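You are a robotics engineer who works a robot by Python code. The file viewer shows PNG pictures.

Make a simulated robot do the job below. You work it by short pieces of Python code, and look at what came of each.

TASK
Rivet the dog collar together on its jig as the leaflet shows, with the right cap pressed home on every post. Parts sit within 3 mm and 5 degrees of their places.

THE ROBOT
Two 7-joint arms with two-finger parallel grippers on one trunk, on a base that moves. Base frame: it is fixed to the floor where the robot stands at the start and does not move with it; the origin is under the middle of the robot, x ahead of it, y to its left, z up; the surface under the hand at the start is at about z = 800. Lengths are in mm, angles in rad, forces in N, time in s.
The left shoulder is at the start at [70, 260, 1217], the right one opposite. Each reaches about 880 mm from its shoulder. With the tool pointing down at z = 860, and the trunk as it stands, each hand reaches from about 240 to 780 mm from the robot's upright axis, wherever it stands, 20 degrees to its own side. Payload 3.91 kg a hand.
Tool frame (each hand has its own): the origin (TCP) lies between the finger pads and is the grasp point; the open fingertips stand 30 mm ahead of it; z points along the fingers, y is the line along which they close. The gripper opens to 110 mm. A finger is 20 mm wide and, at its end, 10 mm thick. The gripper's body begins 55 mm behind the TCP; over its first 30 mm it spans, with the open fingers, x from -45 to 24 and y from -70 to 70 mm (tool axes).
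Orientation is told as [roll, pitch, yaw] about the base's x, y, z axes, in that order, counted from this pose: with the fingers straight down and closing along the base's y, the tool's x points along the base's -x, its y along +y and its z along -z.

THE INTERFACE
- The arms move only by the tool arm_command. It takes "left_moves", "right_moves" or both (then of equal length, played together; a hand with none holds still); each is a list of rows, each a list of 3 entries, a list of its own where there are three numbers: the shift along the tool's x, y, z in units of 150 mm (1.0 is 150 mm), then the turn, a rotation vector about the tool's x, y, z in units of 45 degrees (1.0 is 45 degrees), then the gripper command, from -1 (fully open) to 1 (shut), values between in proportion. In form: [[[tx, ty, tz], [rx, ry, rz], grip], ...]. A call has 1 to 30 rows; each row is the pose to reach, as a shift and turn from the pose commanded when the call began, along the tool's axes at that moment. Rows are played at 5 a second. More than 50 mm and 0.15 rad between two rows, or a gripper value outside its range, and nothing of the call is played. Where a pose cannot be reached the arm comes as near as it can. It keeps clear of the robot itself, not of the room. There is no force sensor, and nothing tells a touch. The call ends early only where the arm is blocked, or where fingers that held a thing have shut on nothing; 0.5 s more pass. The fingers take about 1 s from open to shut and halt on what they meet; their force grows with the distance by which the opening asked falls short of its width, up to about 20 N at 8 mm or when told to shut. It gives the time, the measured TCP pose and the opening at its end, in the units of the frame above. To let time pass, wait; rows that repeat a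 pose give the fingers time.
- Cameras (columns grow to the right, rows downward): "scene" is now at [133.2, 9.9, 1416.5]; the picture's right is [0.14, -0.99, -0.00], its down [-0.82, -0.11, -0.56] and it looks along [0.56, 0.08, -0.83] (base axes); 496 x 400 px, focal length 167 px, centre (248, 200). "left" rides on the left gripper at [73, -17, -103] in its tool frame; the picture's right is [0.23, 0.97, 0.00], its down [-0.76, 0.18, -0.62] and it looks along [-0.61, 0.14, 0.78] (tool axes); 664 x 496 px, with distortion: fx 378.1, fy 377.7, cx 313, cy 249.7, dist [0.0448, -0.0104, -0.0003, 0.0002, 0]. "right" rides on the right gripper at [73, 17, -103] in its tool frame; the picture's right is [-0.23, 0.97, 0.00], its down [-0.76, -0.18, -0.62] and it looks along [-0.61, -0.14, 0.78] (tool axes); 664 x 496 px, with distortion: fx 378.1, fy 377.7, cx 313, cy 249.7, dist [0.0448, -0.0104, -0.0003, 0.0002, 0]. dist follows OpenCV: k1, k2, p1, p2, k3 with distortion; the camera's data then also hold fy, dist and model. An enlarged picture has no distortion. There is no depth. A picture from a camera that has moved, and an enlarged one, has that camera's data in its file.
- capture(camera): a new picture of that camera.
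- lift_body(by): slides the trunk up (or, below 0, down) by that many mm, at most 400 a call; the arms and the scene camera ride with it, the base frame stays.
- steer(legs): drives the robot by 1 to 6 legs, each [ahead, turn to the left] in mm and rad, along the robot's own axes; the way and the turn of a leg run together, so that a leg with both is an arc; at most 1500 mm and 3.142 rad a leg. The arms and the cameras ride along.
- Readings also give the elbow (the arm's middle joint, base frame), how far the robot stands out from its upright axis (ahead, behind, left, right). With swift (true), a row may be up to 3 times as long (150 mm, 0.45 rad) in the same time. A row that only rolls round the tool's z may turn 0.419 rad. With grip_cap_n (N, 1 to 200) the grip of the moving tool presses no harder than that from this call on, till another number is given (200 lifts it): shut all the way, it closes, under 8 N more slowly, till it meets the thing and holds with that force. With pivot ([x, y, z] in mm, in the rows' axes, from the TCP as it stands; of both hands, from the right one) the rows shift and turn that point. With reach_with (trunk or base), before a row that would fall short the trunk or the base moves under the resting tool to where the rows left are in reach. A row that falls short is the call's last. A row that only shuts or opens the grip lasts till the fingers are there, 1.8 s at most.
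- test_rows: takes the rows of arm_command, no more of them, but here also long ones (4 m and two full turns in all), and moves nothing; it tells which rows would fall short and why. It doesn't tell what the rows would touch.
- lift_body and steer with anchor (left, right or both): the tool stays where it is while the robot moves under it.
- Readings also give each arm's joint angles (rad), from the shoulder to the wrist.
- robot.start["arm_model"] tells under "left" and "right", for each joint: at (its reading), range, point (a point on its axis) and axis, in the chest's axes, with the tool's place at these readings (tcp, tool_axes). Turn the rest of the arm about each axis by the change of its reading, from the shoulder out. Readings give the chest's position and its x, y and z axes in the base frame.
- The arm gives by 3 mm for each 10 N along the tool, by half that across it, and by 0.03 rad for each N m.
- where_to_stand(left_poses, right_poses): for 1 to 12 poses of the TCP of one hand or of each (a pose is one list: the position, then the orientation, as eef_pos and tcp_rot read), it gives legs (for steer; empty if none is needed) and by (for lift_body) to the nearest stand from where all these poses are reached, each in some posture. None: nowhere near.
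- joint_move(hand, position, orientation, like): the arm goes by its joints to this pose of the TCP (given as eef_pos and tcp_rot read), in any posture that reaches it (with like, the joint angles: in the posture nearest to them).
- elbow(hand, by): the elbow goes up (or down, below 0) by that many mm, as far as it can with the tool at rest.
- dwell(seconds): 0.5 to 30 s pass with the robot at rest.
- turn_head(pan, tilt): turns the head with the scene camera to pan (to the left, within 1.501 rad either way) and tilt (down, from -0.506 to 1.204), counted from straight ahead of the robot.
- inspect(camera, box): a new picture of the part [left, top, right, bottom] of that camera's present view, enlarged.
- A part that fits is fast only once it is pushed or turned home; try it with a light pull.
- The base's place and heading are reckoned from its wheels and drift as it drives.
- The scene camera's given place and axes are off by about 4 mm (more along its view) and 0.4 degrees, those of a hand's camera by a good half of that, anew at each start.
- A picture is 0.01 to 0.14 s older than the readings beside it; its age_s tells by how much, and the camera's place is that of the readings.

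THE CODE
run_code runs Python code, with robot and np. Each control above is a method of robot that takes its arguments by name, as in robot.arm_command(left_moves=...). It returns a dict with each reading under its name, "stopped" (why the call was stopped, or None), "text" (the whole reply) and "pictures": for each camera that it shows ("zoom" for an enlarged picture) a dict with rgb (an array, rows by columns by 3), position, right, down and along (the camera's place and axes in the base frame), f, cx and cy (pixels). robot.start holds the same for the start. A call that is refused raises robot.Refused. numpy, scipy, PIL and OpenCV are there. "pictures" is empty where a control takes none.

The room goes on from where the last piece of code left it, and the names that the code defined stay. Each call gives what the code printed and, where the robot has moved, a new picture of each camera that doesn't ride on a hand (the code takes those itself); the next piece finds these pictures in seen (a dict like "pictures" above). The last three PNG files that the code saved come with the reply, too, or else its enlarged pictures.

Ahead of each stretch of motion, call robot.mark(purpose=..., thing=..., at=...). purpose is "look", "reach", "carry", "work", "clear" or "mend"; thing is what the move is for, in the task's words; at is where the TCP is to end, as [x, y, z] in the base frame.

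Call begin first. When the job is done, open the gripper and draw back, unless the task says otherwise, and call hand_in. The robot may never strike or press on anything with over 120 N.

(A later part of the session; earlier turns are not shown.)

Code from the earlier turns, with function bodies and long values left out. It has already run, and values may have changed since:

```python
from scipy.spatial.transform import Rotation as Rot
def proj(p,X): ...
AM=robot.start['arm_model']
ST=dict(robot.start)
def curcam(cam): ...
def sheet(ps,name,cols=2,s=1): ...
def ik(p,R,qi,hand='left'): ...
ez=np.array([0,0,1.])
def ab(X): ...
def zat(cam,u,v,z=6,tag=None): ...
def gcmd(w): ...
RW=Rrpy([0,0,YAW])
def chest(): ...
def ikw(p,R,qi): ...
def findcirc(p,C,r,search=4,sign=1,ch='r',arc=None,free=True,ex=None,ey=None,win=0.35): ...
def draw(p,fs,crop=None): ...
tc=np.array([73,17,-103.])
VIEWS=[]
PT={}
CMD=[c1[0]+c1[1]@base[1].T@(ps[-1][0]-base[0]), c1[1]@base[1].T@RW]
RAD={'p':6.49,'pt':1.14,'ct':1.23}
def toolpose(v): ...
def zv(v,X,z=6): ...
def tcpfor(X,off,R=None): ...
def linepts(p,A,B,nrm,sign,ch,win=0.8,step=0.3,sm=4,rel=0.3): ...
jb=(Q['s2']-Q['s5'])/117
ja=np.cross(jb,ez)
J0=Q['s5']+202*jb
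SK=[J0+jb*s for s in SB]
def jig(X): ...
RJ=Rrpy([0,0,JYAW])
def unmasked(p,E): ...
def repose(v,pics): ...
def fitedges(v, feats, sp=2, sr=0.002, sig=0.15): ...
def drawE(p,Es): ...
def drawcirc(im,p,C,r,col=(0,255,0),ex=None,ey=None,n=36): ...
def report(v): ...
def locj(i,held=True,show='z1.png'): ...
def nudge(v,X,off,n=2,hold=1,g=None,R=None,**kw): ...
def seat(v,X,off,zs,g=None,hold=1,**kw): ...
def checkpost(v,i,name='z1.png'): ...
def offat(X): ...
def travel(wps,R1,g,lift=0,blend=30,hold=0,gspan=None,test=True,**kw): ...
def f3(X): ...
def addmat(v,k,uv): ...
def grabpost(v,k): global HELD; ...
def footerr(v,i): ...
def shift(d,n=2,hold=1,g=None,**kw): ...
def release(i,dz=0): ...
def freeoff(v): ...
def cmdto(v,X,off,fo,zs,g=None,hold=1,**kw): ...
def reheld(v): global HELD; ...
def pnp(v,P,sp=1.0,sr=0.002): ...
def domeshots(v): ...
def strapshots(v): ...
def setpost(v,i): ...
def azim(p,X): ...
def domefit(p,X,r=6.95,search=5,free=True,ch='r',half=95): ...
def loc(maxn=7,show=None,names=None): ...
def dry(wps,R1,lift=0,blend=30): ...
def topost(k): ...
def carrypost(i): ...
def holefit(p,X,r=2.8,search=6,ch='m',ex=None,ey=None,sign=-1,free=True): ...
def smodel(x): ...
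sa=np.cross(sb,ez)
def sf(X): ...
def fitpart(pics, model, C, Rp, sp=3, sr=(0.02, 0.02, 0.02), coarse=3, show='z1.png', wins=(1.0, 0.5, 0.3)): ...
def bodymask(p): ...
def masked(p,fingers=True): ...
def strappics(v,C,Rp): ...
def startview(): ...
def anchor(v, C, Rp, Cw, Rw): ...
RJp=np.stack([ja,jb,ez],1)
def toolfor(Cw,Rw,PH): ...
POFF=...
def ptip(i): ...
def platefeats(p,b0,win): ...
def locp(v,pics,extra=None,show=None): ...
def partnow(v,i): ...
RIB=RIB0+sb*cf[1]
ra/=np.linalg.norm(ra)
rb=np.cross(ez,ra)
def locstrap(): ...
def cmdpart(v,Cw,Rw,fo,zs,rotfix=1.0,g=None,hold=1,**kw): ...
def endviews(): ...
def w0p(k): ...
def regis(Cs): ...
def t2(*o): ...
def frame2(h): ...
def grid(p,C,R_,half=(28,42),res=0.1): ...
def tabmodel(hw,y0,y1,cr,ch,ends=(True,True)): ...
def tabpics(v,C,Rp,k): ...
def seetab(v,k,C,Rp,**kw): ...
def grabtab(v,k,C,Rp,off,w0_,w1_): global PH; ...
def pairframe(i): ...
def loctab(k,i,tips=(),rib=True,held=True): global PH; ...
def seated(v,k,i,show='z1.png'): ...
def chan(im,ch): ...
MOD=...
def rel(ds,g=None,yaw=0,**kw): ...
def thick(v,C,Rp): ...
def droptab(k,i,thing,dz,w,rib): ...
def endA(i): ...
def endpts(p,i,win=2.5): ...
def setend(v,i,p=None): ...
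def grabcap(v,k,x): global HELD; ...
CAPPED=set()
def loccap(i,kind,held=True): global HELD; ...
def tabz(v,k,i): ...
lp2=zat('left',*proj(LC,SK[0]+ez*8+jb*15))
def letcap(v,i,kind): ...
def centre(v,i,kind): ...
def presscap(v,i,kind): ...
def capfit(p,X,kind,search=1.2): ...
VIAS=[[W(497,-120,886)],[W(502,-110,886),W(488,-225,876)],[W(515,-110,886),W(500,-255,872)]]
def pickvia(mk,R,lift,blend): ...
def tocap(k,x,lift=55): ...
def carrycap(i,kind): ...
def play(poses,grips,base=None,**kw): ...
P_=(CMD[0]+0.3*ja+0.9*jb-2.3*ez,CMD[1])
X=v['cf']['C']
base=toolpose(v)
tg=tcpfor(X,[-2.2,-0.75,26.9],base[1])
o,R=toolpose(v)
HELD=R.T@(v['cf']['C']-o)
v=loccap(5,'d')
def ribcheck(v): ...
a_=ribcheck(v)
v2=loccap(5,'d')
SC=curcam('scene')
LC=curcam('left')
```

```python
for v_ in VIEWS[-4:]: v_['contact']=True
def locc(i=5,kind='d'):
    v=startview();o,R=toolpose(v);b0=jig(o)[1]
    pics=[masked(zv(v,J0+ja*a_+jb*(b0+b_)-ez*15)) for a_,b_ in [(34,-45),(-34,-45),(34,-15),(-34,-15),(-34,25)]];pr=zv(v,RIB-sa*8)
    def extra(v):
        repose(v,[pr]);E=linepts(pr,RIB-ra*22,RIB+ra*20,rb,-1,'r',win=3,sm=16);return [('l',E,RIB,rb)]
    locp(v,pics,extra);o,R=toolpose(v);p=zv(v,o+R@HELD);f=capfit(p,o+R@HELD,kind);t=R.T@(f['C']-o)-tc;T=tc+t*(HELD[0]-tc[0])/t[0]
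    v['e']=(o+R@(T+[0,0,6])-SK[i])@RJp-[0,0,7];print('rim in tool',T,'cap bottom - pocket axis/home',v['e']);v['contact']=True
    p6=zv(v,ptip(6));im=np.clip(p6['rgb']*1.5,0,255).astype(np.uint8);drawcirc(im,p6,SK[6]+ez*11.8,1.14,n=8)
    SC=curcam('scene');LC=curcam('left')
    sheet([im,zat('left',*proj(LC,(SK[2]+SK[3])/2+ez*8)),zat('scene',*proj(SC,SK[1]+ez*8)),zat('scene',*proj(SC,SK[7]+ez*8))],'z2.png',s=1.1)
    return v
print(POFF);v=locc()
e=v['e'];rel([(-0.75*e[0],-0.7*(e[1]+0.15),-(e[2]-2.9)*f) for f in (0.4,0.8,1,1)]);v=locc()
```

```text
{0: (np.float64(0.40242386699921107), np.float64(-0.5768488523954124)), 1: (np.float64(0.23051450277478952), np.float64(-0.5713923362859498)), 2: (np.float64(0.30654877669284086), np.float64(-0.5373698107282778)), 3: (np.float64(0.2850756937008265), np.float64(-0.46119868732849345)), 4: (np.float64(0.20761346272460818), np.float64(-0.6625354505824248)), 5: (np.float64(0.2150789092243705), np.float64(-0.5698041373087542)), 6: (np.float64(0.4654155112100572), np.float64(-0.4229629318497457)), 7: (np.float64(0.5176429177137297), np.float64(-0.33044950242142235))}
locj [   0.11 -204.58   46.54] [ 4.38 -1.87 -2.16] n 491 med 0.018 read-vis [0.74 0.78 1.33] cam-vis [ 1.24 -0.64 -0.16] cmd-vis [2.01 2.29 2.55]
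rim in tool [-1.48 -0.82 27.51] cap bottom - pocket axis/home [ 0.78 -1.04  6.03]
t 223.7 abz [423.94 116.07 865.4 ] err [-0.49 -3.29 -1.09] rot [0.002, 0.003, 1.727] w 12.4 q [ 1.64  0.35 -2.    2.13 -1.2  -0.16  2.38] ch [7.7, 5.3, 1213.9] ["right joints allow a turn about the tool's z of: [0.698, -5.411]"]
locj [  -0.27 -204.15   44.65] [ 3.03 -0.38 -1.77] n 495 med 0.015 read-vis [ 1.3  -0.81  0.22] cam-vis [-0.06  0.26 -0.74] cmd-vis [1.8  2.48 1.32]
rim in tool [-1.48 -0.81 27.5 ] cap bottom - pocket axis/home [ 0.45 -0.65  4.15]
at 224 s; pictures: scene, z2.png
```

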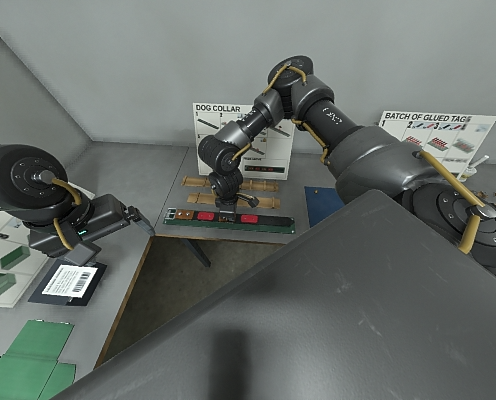

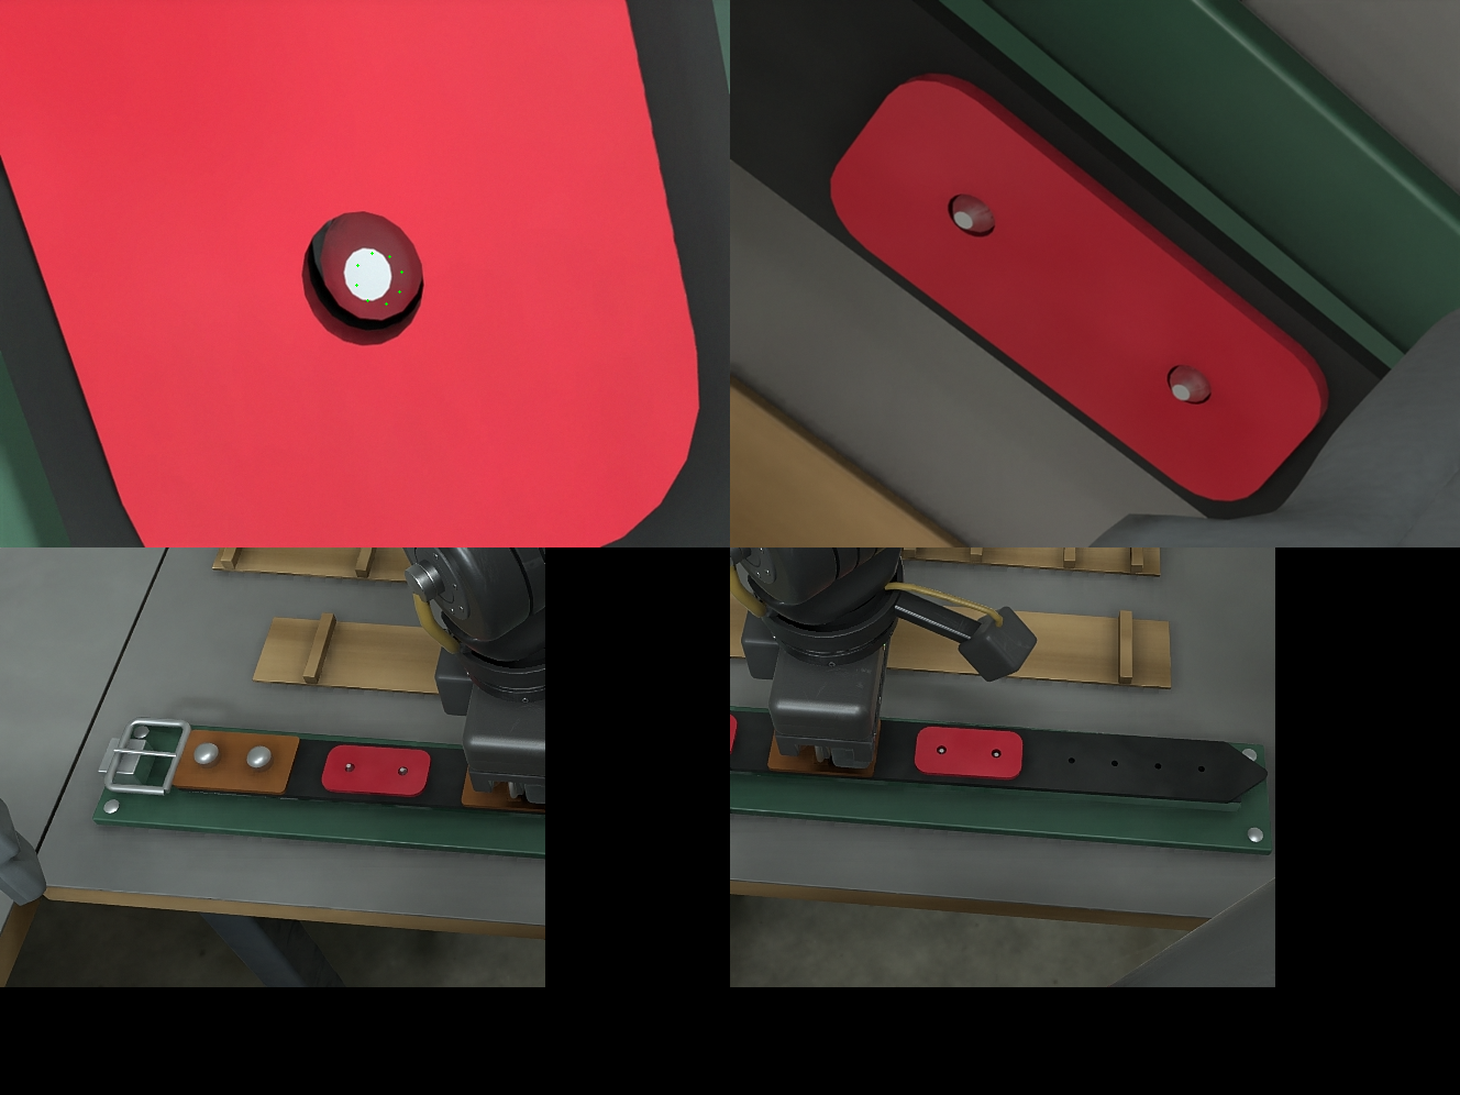

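```python
import inspect as _i
print(VIAS)
v=locc()
```

```text
[[array([510.42, -29.59, 886.  ])], [array([513.56, -18.86, 886.  ]), array([ 520.26, -134.52,  876.  ])], [array([526.36, -16.55, 886.  ]), array([ 537.41, -161.9 ,  872.  ])]]
locj [  -0.26 -204.15   44.65] [ 3.09 -0.54 -1.79] n 495 med 0.018 read-vis [ 1.3  -0.81  0.22] cam-vis [-0.06  0.26 -0.75] cmd-vis [1.79 2.49 1.31]
rim in tool [-1.48 -0.81 27.5 ] cap bottom - pocket axis/home [ 0.45 -0.65  4.15]
at 224 s; pictures: z2.png
```

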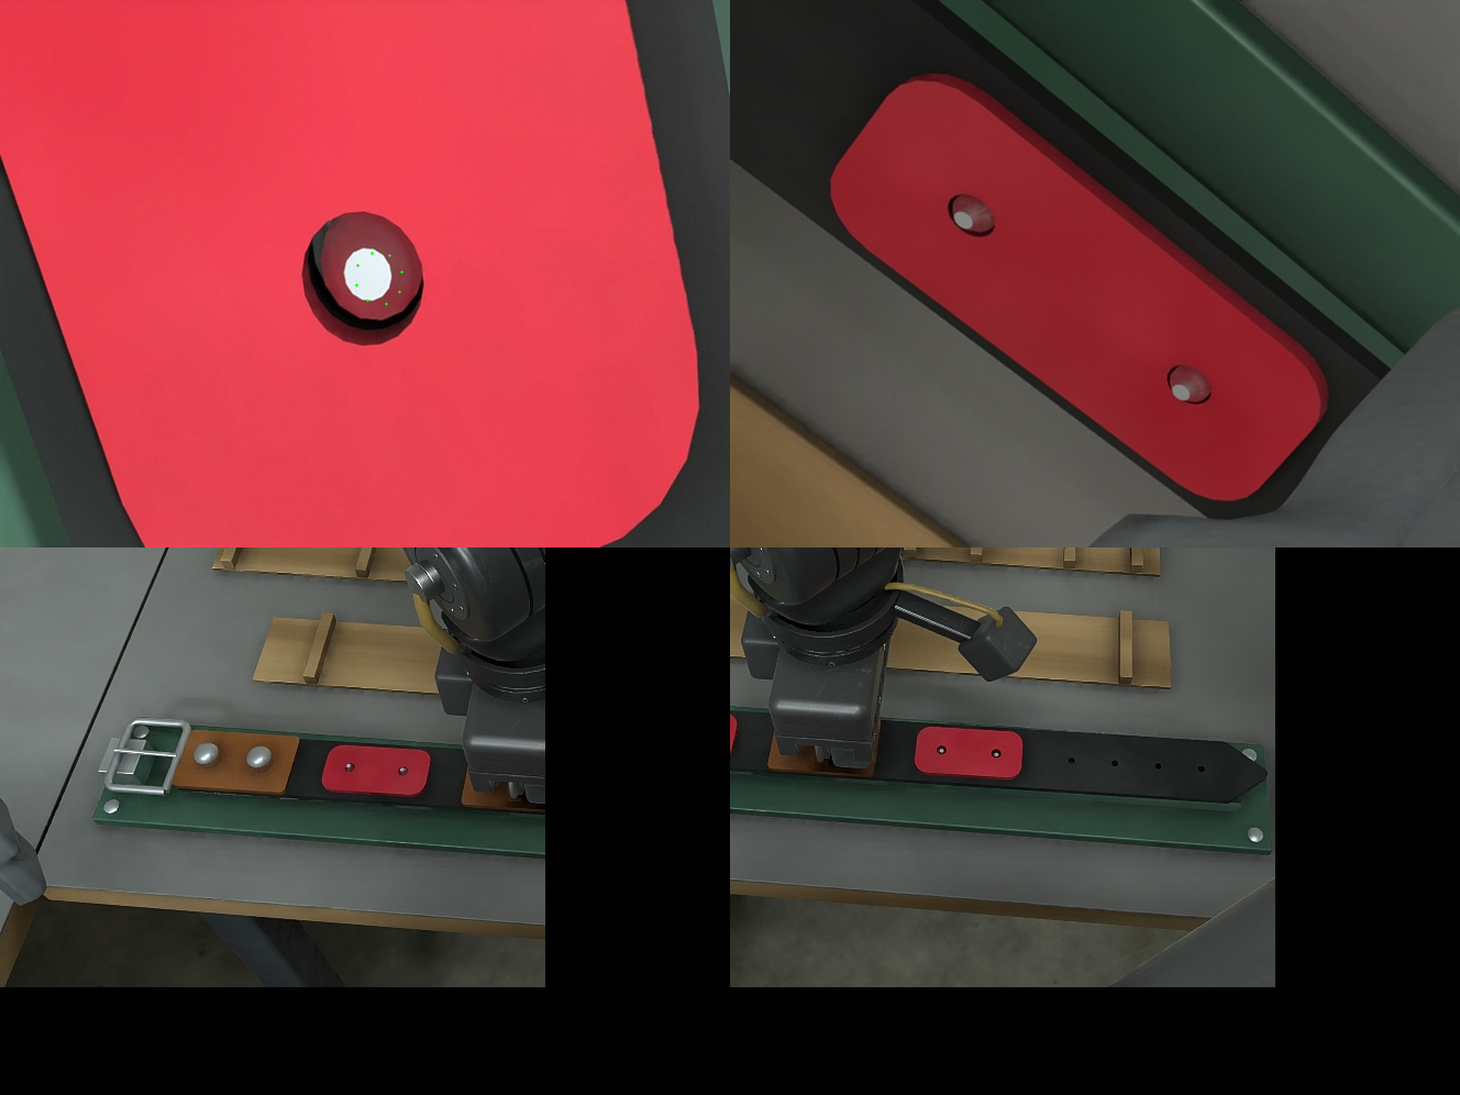

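```python
robot.mark(purpose='mend',thing='collar',at=f3(J0+ja*-0.56+jb*-203.85+ez*40.5))
rel([(-0.35,0.4,z) for z in (-0.9,-2.0,-3.2,-4.2)])
v=locc()
```

```text
t 224.8 abz [423.13 117.24 861.9 ] err [-0.96 -2.54 -0.39] rot [-0.001, 0.001, 1.727] w 12.4 q [ 1.63  0.34 -2.    2.12 -1.2  -0.17  2.38] ch [7.7, 5.2, 1214.0] ["right joints allow a turn about the tool's z of: [0.698, -5.411]"]
locj [  -1.53 -203.76   40.37] [ 0.1   0.   -2.32] n 487 med 0.016 read-vis [ 1.76 -0.06  1.  ] cam-vis [-0.1  -0.32 -0.22] cmd-vis [2.72 2.47 1.39]
rim in tool [-1.48 -0.82 27.5 ] cap bottom - pocket axis/home [-0.72 -0.28 -0.13]
at 225 s; pictures: scene, z2.png
```

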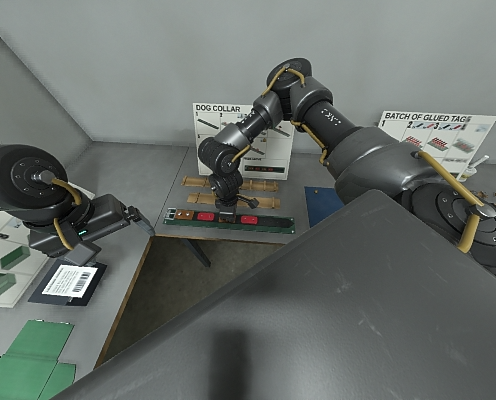

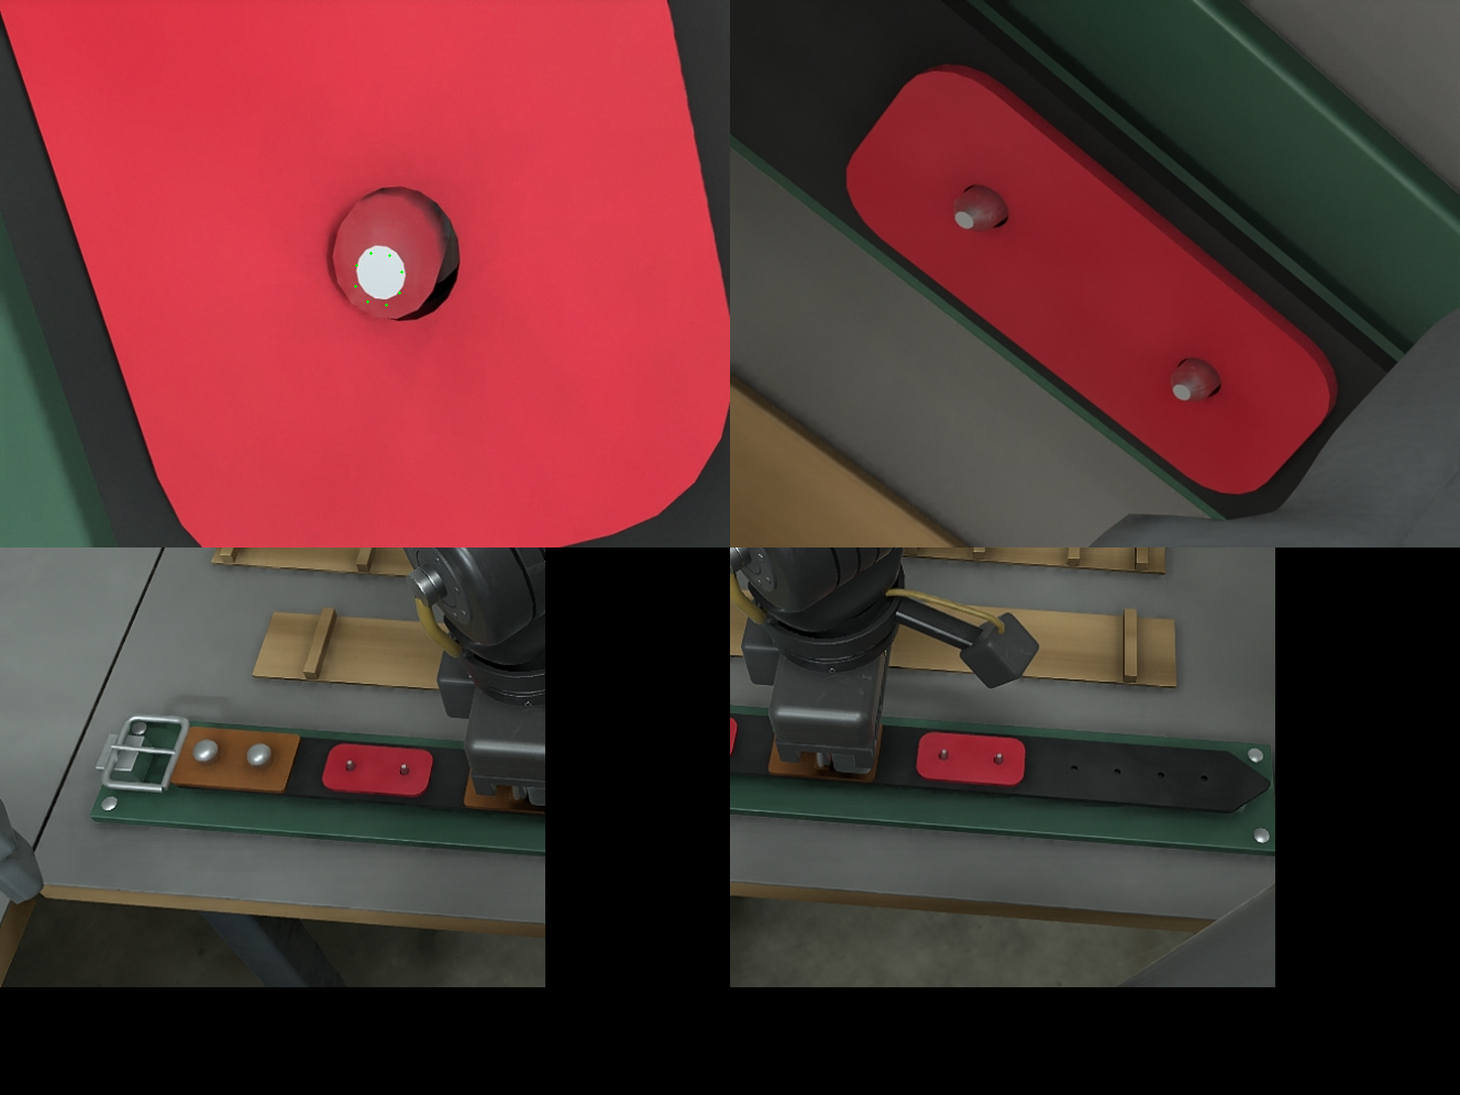

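```python
robot.mark(purpose='clear',thing='dome cap',at=f3(ptip(5)+ez*75))
play([(CMD[0].copy(),CMD[1])],[gcmd(27)]);CAPPED.add(5)
v=loccap(5,'d',held=False);tabz(v,'D',4)
import shutil;shutil.copy('z1.png','z0.png')
tabz(v,'A',6)
LC=curcam('left')
sheet([zat('left',*proj(LC,SK[0]+ez*8)),zat('left',*proj(LC,SK[0]+jb*50+ez*8)),zat('left',*proj(LC,SK[2]+ez*8)),lp2],'z2.png')
```

```text
t 225.7 abz [420.88 117.14 859.8 ] err [-3.21 -2.64 -2.49] rot [0.001, 0.001, 1.727] w 26.3 q [ 1.62  0.35 -2.    2.12 -1.19 -0.18  2.38] ch [7.7, 5.3, 1213.9] ["right joints allow a turn about the tool's z of: [0.698, -5.411]"]
locj [  -2.07 -204.94   38.94] [ 0.94  0.07 -2.05] n 328 med 0.001 read-vis [0.06 1.01 0.33] cam-vis [-1.18  0.86  0.95] cmd-vis [3.28 3.64 2.83]
cap - home (if centred along the strap) [-0.56  0.   -0.38] q 0.96
part fit n 134 med 0.000 [('l', 0.0), ('l', -0.0), ('l', -0.0), ('l', -0.0)]
seated? [-0.72  0.1   6.86] [-1.45  0.04 -3.07]
part fit n 148 med 0.108 [('l', 0.0), ('l', 0.02), ('l', 0.01), ('l', -0.01), ('l', -0.02)]
seated? [-0.17 -0.01  8.87] [ 6.88 -0.07  8.08]
at 226 s; pictures: scene, z1.png, z0.png, z2.png
```

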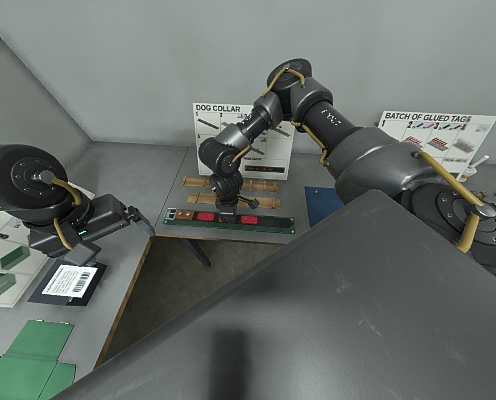

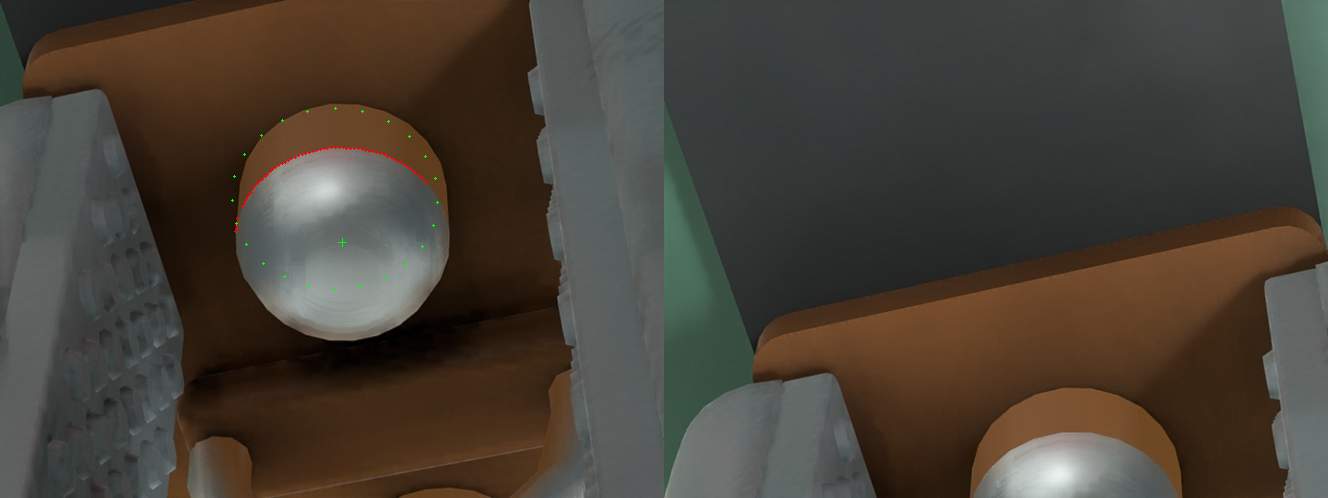

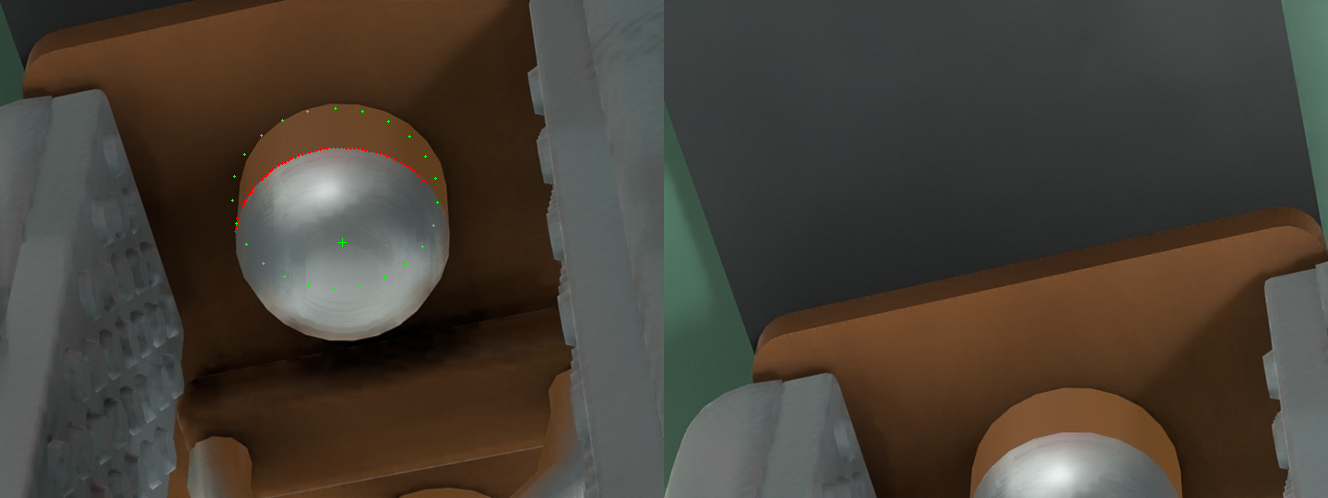

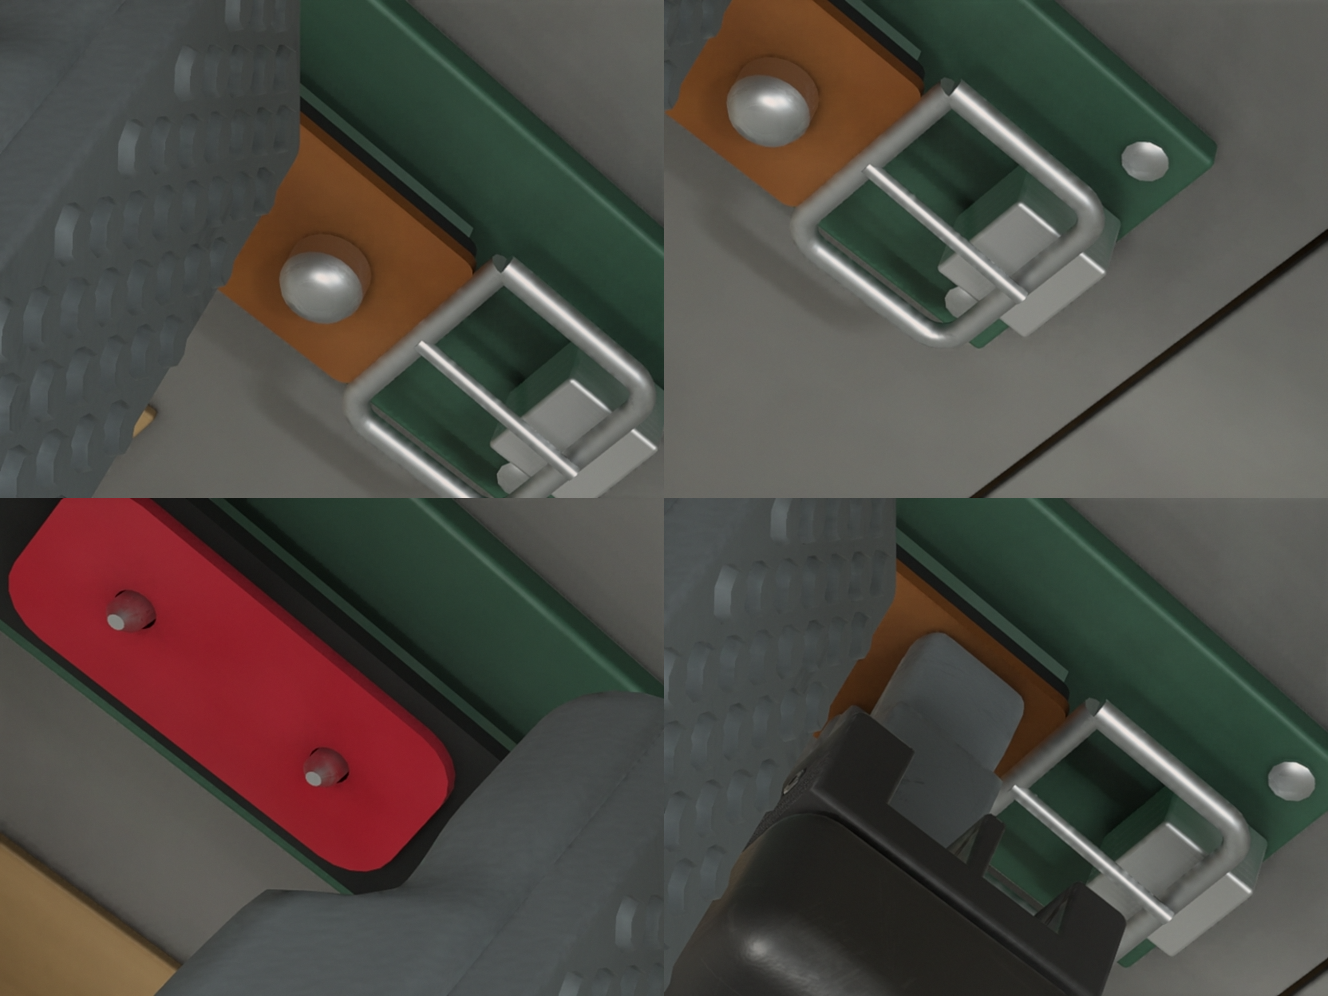

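```python
def locrib():
    v=startview();o,R=toolpose(v);b0=jig(o)[1]
    pics=[masked(zv(v,J0+ja*a_+jb*(b0+b_)-ez*15)) for a_,b_ in [(34,-45),(-34,-45),(34,-15),(-34,-15),(-34,25)]];pr=zv(v,RIB-sa*8)
    def extra(v):
        repose(v,[pr]);E=linepts(pr,RIB-ra*22,RIB+ra*20,rb,-1,'r',win=3,sm=16);return [('l',E,RIB,rb)]
    locp(v,pics,extra);return v
v=locrib()
ims=[]
for i in (6,7):
    p=zv(v,ptip(i));f=findcirc(p,ptip(i),1.14,search=2.5,ch='b');print(i,f['q'],(f['C']-SK[i])@RJp,POFF[i]);ims.append(draw(p,[f]))
for k,i in (('A',6),('D',4)):
    Cw,Rw=pairframe(i);hw=MOD[k]['lines'][0][0];L=31
    m=dict(holes=[],lines=MOD[k]['lines']+[(-hw+9,-L,hw-9,-L,0,-1,1,'r')]+([(-hw+9,L,hw-9,L,0,1,1,'r')] if k=='A' else []))
    pics=tabpics(v,Cw+ez*7,Rw,k)+[masked(zv(v,Cw+Rw@[0,-L,7]))]
    C,Rp=fitpart(pics,m,Cw+ez*7,Rw,coarse=0,sr=(0.03,0.003,0.03),wins=(1.6,0.8,0.4,0.25),show='z1.png' if k=='A' else None)
    print(k,(C-Cw)@RJp,Rot.from_matrix(Rw.T@Rp).as_rotvec()*1000)
sheet(ims,'z0.png')
```

```text
locj [  -2.07 -204.5    38.94] [ 0.95 -0.15 -2.11] n 422 med 0.019 read-vis [0.05 0.57 0.32] cam-vis [-1.19  0.43  0.94] cmd-vis [3.27 3.21 2.82]
6 1.0 [-0.21 -0.2  11.8 ] (np.float64(0.4654155112100572), np.float64(-0.4229629318497457))
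Traceback (most recent call last):
  File "code118", line 10, in <module>
    p=zv(v,ptip(i));f=findcirc(p,ptip(i),1.14,search=2.5,ch='b');print(i,f['q'],(f['C']-SK[i])@RJp,POFF[i]);ims.append(draw(p,[f]))
                                                                         ~^^^^^
TypeError: 'NoneType' object is not subscriptable
at 226 s; pictures: 1429_zoom.png, 1430_zoom.png, 1431_zoom.png
```

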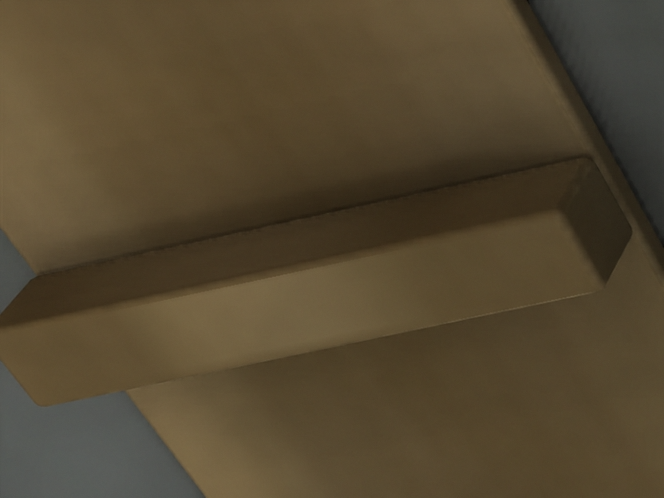

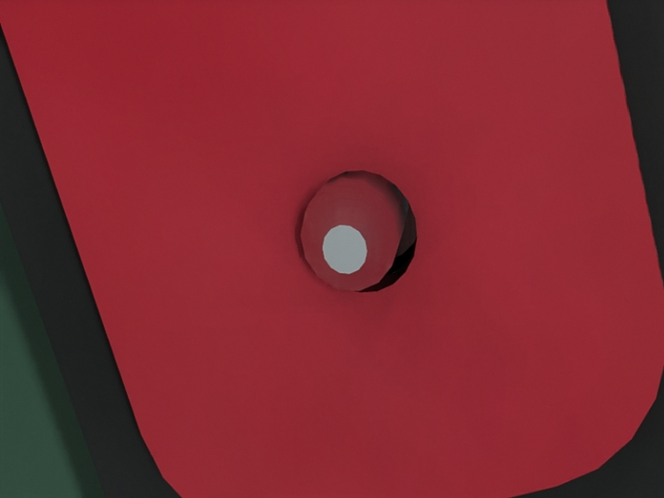

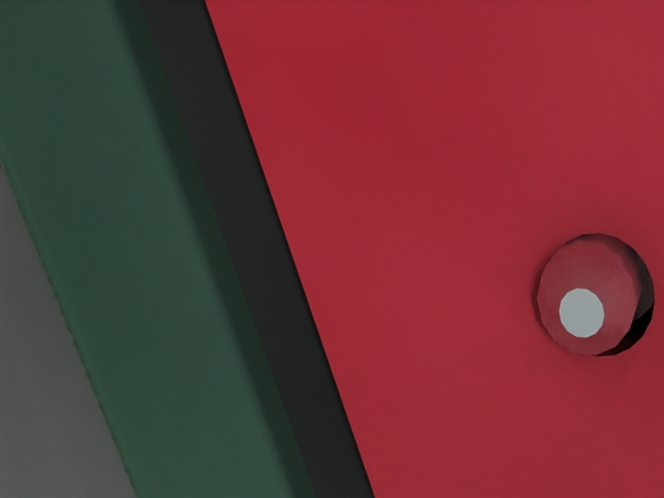

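```python
for k,i in (('A',6),('D',4)):
    Cw,Rw=pairframe(i);hw=MOD[k]['lines'][0][0];L=31
    m=dict(holes=[],lines=MOD[k]['lines']+([(-hw+9,L,hw-9,L,0,1,1,'r')] if k=='A' else [(-hw+9,-L,hw-9,-L,0,-1,1,'r')]))
    pics=tabpics(v,Cw+ez*7,Rw,k)+[masked(zv(v,Cw+Rw@[0,L if k=='A' else -L,7]))]
    C,Rp=fitpart(pics,m,Cw+ez*7-ja*0.8,Rw,coarse=0,sr=(0.03,0.003,0.03),wins=(1.2,0.8,0.4,0.25),show='z1.png' if k=='A' else None)
    print(k,(C-(SK[i]+SK[i+1])/2)@RJp,Rot.from_matrix(RJp.T@Rp).as_rotvec()*1000)
print(ab(PT['c0']),ab(PT['c1']),ab(PT['c2']),ab(PT['c3']),[ab(x) for w in VIAS for x in w])
```

```text
part fit n 199 med 0.000 [('l', 0.0), ('l', 0.0), ('l', 0.0), ('l', 0.0), ('l', 0.0), ('l', 0.0), ('l', -0.0)]
A [-0.76 -0.09  7.46] [ 1.13 -0.   -1.99]
part fit n 136 med 0.000 [('l', 0.0), ('l', 0.0), ('l', -0.0), ('l', 0.0)]
D [-0.6  -0.21  7.19] [-1.08  0.02 -2.83]
[ 591.44 -238.8   809.2 ] [ 584.55 -352.63  809.2 ] [ 501.27 -328.59  809.2 ] [ 431.05 -326.42  809.2 ] [array([ 497., -120.,  886.]), array([ 502., -110.,  886.]), array([ 488., -225.,  876.]), array([ 515., -110.,  886.]), array([ 500., -255.,  872.])]
at 226 s; pictures: z1.png
```

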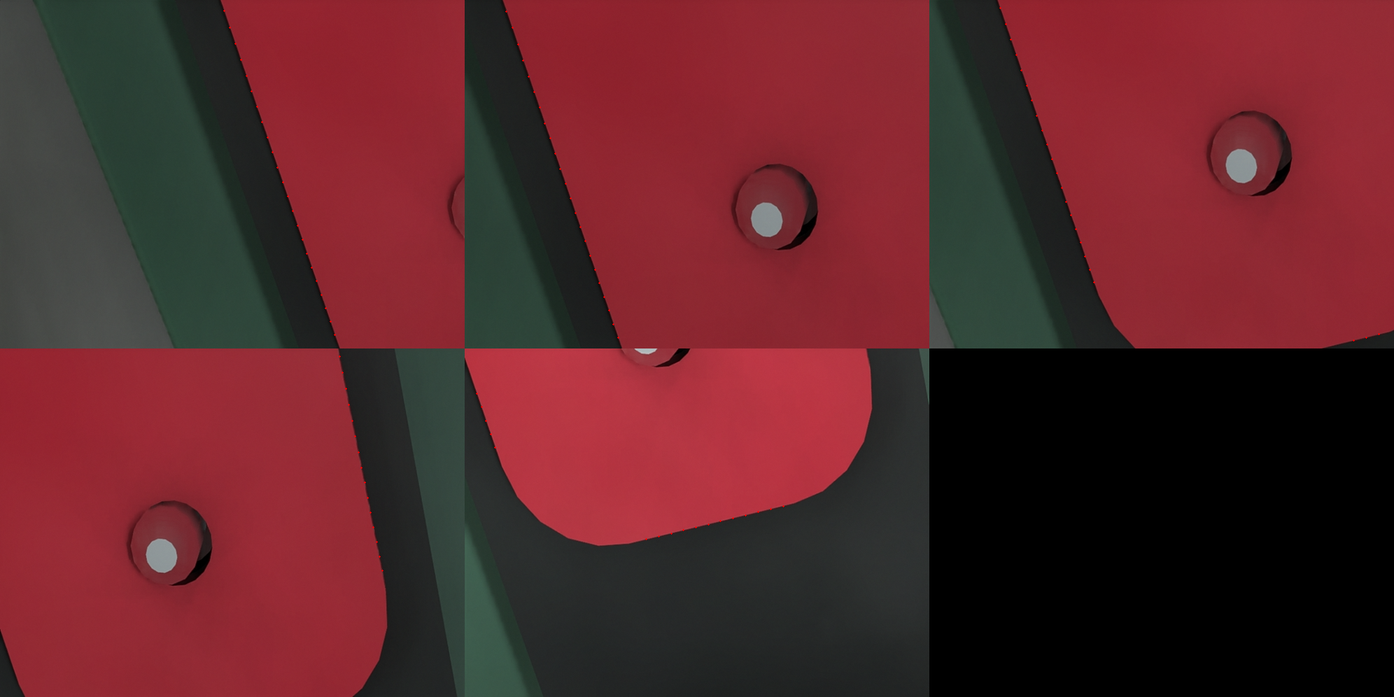

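```python
POFF[6]=(-0.21,-0.2);POFF[7]=(-0.25,-0.2);POFF[2]=(0.0,-0.3);POFF[3]=(0.0,-0.3);POFF[4]=(-0.35,-0.25);POFF[5]=(-0.35,-0.25)
print([j['range'] for j in AM['right']['joints']] if 'joints' in AM['right'] else AM['right'])
for k in ['c3','c2','c1','c0']:
    tg=tcpfor(PT[k],[0.6,-0.75,30.5],RW)
    for n,via in enumerate(VIAS):
        print(k,n,dry(via+[tg+ez*32,tg],RW,55,25)[1][:200])
```

```text
{'at': [2.11674, 0.59708, -1.93086, 1.72823, -1.46259, 0.42638, 2.64487], 'range': [[-1.15192, 2.96706], [-0.40143, 2.56563], [-2.56563, 2.56563], [0.03491, 2.51327], [-1.46608, 1.46608], [-2.00713, 2.00713], [-3.00197, 3.00197]], 'point': [[60.2, -187.7, -0.9], [60.2, -260.1, -0.9], [140.0, -323.9, 48.5], [345.9, -448.8, 163.1], [490.0, -264.4, 155.2], [519.3, -279.7, 85.1], [520.1, -279.7, 30.1]], 'axis': [[0.0, -1.0, 0.0001], [0.5262, -0.0001, -0.8504], [0.7033, -0.5621, 0.4352], [-0.3239, 0.2915, 0.9001], [0.7938, -0.4338, 0.4262], [0.4767, 0.879, 0.0069], [0.0156, -0.0006, -0.9999]], 'slides': [False, False, False, False, False, False, False], 'tcp': [522.2, -279.8, -104.9], 'tool_axes': [[-0.9999, 0.0002, -0.0156], [0.0002, 1.0, -0.0006], [0.0156, -0.0006, -0.9999]]}
c3 0 every row is in reach
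c3 1 every row is in reach
c3 2 every row is in reach
c2 0 every row is in reach
c2 1 every row is in reach
c2 2 every row is in reach
c1 0 every row is in reach
c1 1 every row is in reach
c1 2 every row is in reach
c0 0 every row is in reach
c0 1 every row is in reach
c0 2 every row is in reach
at 226 s; pictures: scene
```

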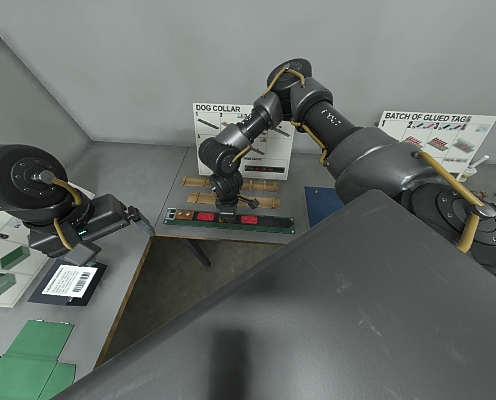

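```python
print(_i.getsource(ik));print(ST.keys())
print(PT['c3'],chest())
for k in PT:
    if len(k)==2: print(k,ab(PT[k]))
def q4(X,R=RW):
    r_=ikw(np.asarray(X,float),R,np.array(ST['right_joints'] if 'right_joints' in ST else ST['right_joint_pos']))
    return r_
for k in ['c3','c2']:
    tg=tcpfor(PT[k],[0.6,-0.75,30.5],RW)
    for dz in (0,20,32): print(k,dz,ab(tg+ez*dz),q4(tg+ez*dz))
for w in VIAS:
    for x in w: print(ab(x),q4(x))
```

```text
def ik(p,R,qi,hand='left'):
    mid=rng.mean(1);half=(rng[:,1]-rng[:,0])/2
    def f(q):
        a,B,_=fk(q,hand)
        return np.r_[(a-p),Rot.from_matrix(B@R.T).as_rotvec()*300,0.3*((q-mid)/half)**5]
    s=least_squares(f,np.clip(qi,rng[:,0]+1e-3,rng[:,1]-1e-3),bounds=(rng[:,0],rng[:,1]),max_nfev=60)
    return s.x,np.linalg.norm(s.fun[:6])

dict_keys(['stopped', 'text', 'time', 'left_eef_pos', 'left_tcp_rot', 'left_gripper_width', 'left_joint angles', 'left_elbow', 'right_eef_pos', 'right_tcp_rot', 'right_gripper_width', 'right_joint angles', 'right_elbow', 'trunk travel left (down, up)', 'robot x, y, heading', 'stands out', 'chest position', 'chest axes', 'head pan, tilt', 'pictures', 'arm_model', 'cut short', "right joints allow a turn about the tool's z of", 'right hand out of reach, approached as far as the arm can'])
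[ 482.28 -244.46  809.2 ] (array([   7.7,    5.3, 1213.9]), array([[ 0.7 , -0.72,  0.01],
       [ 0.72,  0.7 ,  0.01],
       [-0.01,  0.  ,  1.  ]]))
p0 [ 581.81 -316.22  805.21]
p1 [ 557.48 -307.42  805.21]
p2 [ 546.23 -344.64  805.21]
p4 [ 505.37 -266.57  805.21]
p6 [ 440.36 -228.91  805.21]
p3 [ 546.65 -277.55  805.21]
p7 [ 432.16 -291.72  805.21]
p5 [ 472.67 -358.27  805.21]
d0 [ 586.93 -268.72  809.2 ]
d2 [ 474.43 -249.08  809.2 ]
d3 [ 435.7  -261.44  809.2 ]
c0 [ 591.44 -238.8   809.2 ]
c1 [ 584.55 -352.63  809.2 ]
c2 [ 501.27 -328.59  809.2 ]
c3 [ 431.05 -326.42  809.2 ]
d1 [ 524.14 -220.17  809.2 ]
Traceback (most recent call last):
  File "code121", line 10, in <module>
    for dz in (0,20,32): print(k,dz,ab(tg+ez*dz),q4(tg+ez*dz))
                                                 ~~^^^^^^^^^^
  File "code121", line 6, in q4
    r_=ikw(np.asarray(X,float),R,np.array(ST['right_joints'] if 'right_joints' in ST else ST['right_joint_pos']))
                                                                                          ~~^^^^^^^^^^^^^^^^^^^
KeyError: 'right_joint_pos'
at 226 s; pictures: none, as the robot has not moved
```

```python
def q4(X,R=RW):
    q,e=ikw(np.asarray(X,float),R,np.array(ST['right_joint angles']));return q.round(2),round(e,2)
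for k in ['c3','d3','p7','p6','c2']:
    tg=tcpfor(PT[k],[0.6,-0.75,30.5],RW)
    for dz in (0,20,32): print(k,dz,ab(tg+ez*dz),q4(tg+ez*dz))
for w in VIAS:
    for x in w: print(ab(x),q4(x))
print(ST['right hand out of reach, approached as far as the arm can'],ST['cut short'])
for v_ in VIEWS:
    o=ab(toolpose(v_)[0]) if 'ov' in v_ else None
    if o is not None and o[0]<450 and o[1]<-200: print(o,v_['t'],v_.get('q'))
```

```text
c3 0 [ 430.3  -325.82  839.7 ] (array([ 1.08,  1.83, -1.8 ,  2.37, -0.95, -0.39,  1.02]), np.float64(0.0))
c3 20 [ 430.3  -325.82  859.7 ] (array([ 1.12,  1.86, -1.74,  2.41, -1.05, -0.34,  1.06]), np.float64(0.0))
c3 32 [ 430.3  -325.82  871.7 ] (array([ 1.08,  1.88, -1.66,  2.43, -1.07, -0.31,  1.08]), np.float64(0.0))
d3 0 [ 434.95 -260.84  839.7 ] (array([ 0.63,  1.62, -1.27,  2.45, -1.1 , -0.45,  1.35]), np.float64(0.0))
d3 20 [ 434.95 -260.84  859.7 ] (array([ 0.9 ,  1.64, -1.44,  2.5 , -1.19, -0.4 ,  1.4 ]), np.float64(0.0))
d3 32 [ 434.95 -260.84  871.7 ] (array([-0.3 ,  1.84, -0.48,  2.51, -0.84, -0.42,  1.37]), np.float64(0.02))
p7 0 [ 431.41 -291.12  835.71] (array([ 0.9 ,  1.71, -1.62,  2.41, -0.99, -0.44,  1.18]), np.float64(0.0))
p7 20 [ 431.41 -291.12  855.71] (array([ 0.96,  1.74, -1.59,  2.46, -1.07, -0.39,  1.23]), np.float64(0.0))
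p7 32 [ 431.41 -291.12  867.71] (array([ 1.06,  1.76, -1.61,  2.48, -1.14, -0.36,  1.26]), np.float64(0.01))
p6 0 [ 439.61 -228.31  835.71] (array([ 1.21,  1.49, -1.79,  2.46, -1.2 , -0.46,  1.5 ]), np.float64(0.0))
p6 20 [ 439.61 -228.31  855.71] (array([ 1.36,  1.51, -1.86,  2.51, -1.27, -0.41,  1.56]), np.float64(0.0))
p6 32 [ 439.61 -228.31  867.71] (array([ 2.06,  1.49, -2.57,  2.51, -1.22, -0.37,  1.56]), np.float64(5.03))
c2 0 [ 500.52 -327.99  839.7 ] (array([ 1.11,  1.75, -1.68,  2.16, -1.04, -0.24,  0.96]), np.float64(0.0))
c2 20 [ 500.52 -327.99  859.7 ] (array([ 1.12,  1.78, -1.62,  2.2 , -1.12, -0.2 ,  0.99]), np.float64(0.0))
c2 32 [ 500.52 -327.99  871.7 ] (array([ 1.16,  1.79, -1.6 ,  2.22, -1.17, -0.18,  1.  ]), np.float64(0.0))
[ 497. -120.  886.] (array([ 1.77,  1.12, -2.14,  2.38, -1.23, -0.21,  1.82]), np.float64(0.0))
[ 502. -110.  886.] (array([ 1.77,  1.09, -2.14,  2.35, -1.22, -0.2 ,  1.82]), np.float64(0.0))
[ 488. -225.  876.] (array([ 1.56,  1.51, -1.9 ,  2.39, -1.33, -0.25,  1.47]), np.float64(0.0))
[ 515. -110.  886.] (array([ 1.77,  1.1 , -2.13,  2.31, -1.22, -0.18,  1.77]), np.float64(0.0))
[ 500. -255.  872.] (array([ 0.78,  1.6 , -1.15,  2.32, -1.28, -0.23,  1.31]), np.float64(0.02))
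row 15 (row 15: joint 4 at its end (1 is at the shoulder); short by 4.0 mm and 0.0 rad) leg 1
[ 431.96 -286.62  839.5 ] 91.9 None
[ 430.69 -286.67  838.29] 92.8 None
[ 439.44 -223.75  838.55] 101.7 None
[ 439.83 -224.64  839.13] 102.7 None
[ 443.41 -255.88  870.6 ] 210.4 None
[ 436.44 -265.54  835.57] 211.6 None
at 226 s; pictures: none, as the robot has not moved
```

```python
VIAS_ALL=list(VIAS);VIAS[:]=VIAS_ALL[1:]
v=tocap('c3',0.6,lift=38)
v=loc(show='z0.png')
```

```text
t 229.8 abz [ 428.76 -326.25  840.5 ] err [-2.5  -0.72 -0.98] rot [0.004, 0.001, 1.746] w 26.3 q [ 1.43  1.89 -2.04  2.37 -1.09 -0.39  1.  ] ch [8.6, 4.8, 1214.9] ["right joints allow a turn about the tool's z of: [1.92, -4.014]"]
loc [ 428.73 -325.82  839.78] [ 4.72 -2.36 -2.61] ['c3t', 'c3', 'c2t', 'c2'] err px 0.16 read-vis [ 0.03 -0.44  0.72] cam-vis [-0.08 -1.73  0.65]
cap in tool [ 0.67 -2.46 30.57]
loc [ 428.73 -325.81  839.77] [ 4.67 -2.41 -2.65] ['c3t', 'c3', 'c2t', 'c2'] err px 0.15 read-vis [ 0.03 -0.44  0.73] cam-vis [-0.08 -1.73  0.65]
at 230 s; pictures: scene, z0.png
```

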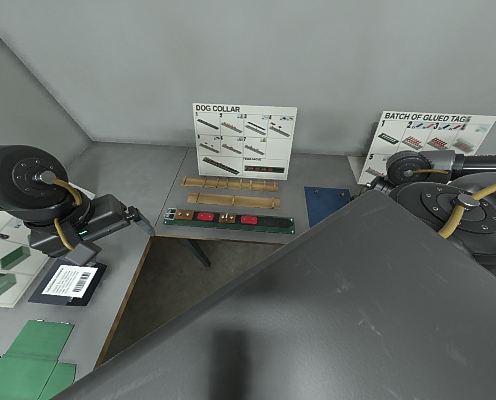

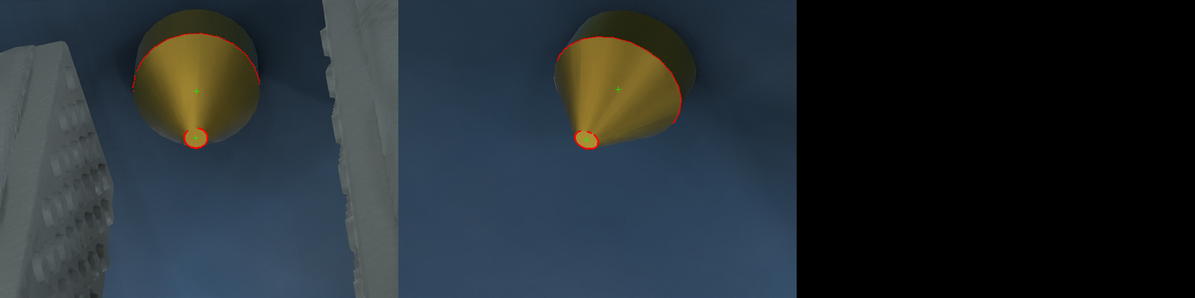

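```python
v=grabcap(v,'c3',0.6)
o,R=toolpose(v);p=zv(v,o+R@HELD);f=capfit(p,o+R@HELD,'c');print('g fit',R.T@(f['C']-o),f['q'])
print(PT['c3t']-PT['c3'],RAD)
ft=findcirc(p,o+R@HELD+ez*(PT['c3t']-PT['c3'])[2],RAD['ct'],search=2);print('tip',R.T@(ft['C']-o),ft['q'],ft['r'])
SC=curcam('scene')
sheet([draw(p,[f,ft]),zat('scene',*proj(SC,SK[2]+ez*8)),zat('scene',*proj(SC,SK[7]+ez*8)),zat('scene',255,150)],'z0.png')
```

```text
t 230.8 abz [ 431.27 -328.13  835.9 ] err [ 0.85 -2.25  0.8 ] rot [-0.003, 0.001, 1.745] w 12.7 q [ 1.42  1.89 -2.06  2.36 -1.06 -0.4   0.98] ch [8.6, 4.7, 1214.9] ["right joints allow a turn about the tool's z of: [1.92, -4.014]"]
loc [ 430.99 -326.54  834.92] [-0.39 -0.38 -2.94] ['c2t', 'c2'] err px 0.19 read-vis [ 0.28 -1.58  0.98] cam-vis [-0.42 -0.19  0.48]
held rim [ 0.05 -0.72 25.72] q 0.78 expected [-0.12 -0.75 25.72]
g fit [ 0.05 -0.73 25.72] 0.7794117647058824
[0.   0.   9.97] {'p': 6.49, 'pt': 1.14, 'ct': 1.23, 'd': 7.01, 'c': 7.01}
tip [-0.   -0.74 15.75] 0.85 1.218627939529357
at 231 s; pictures: scene, z0.png
```

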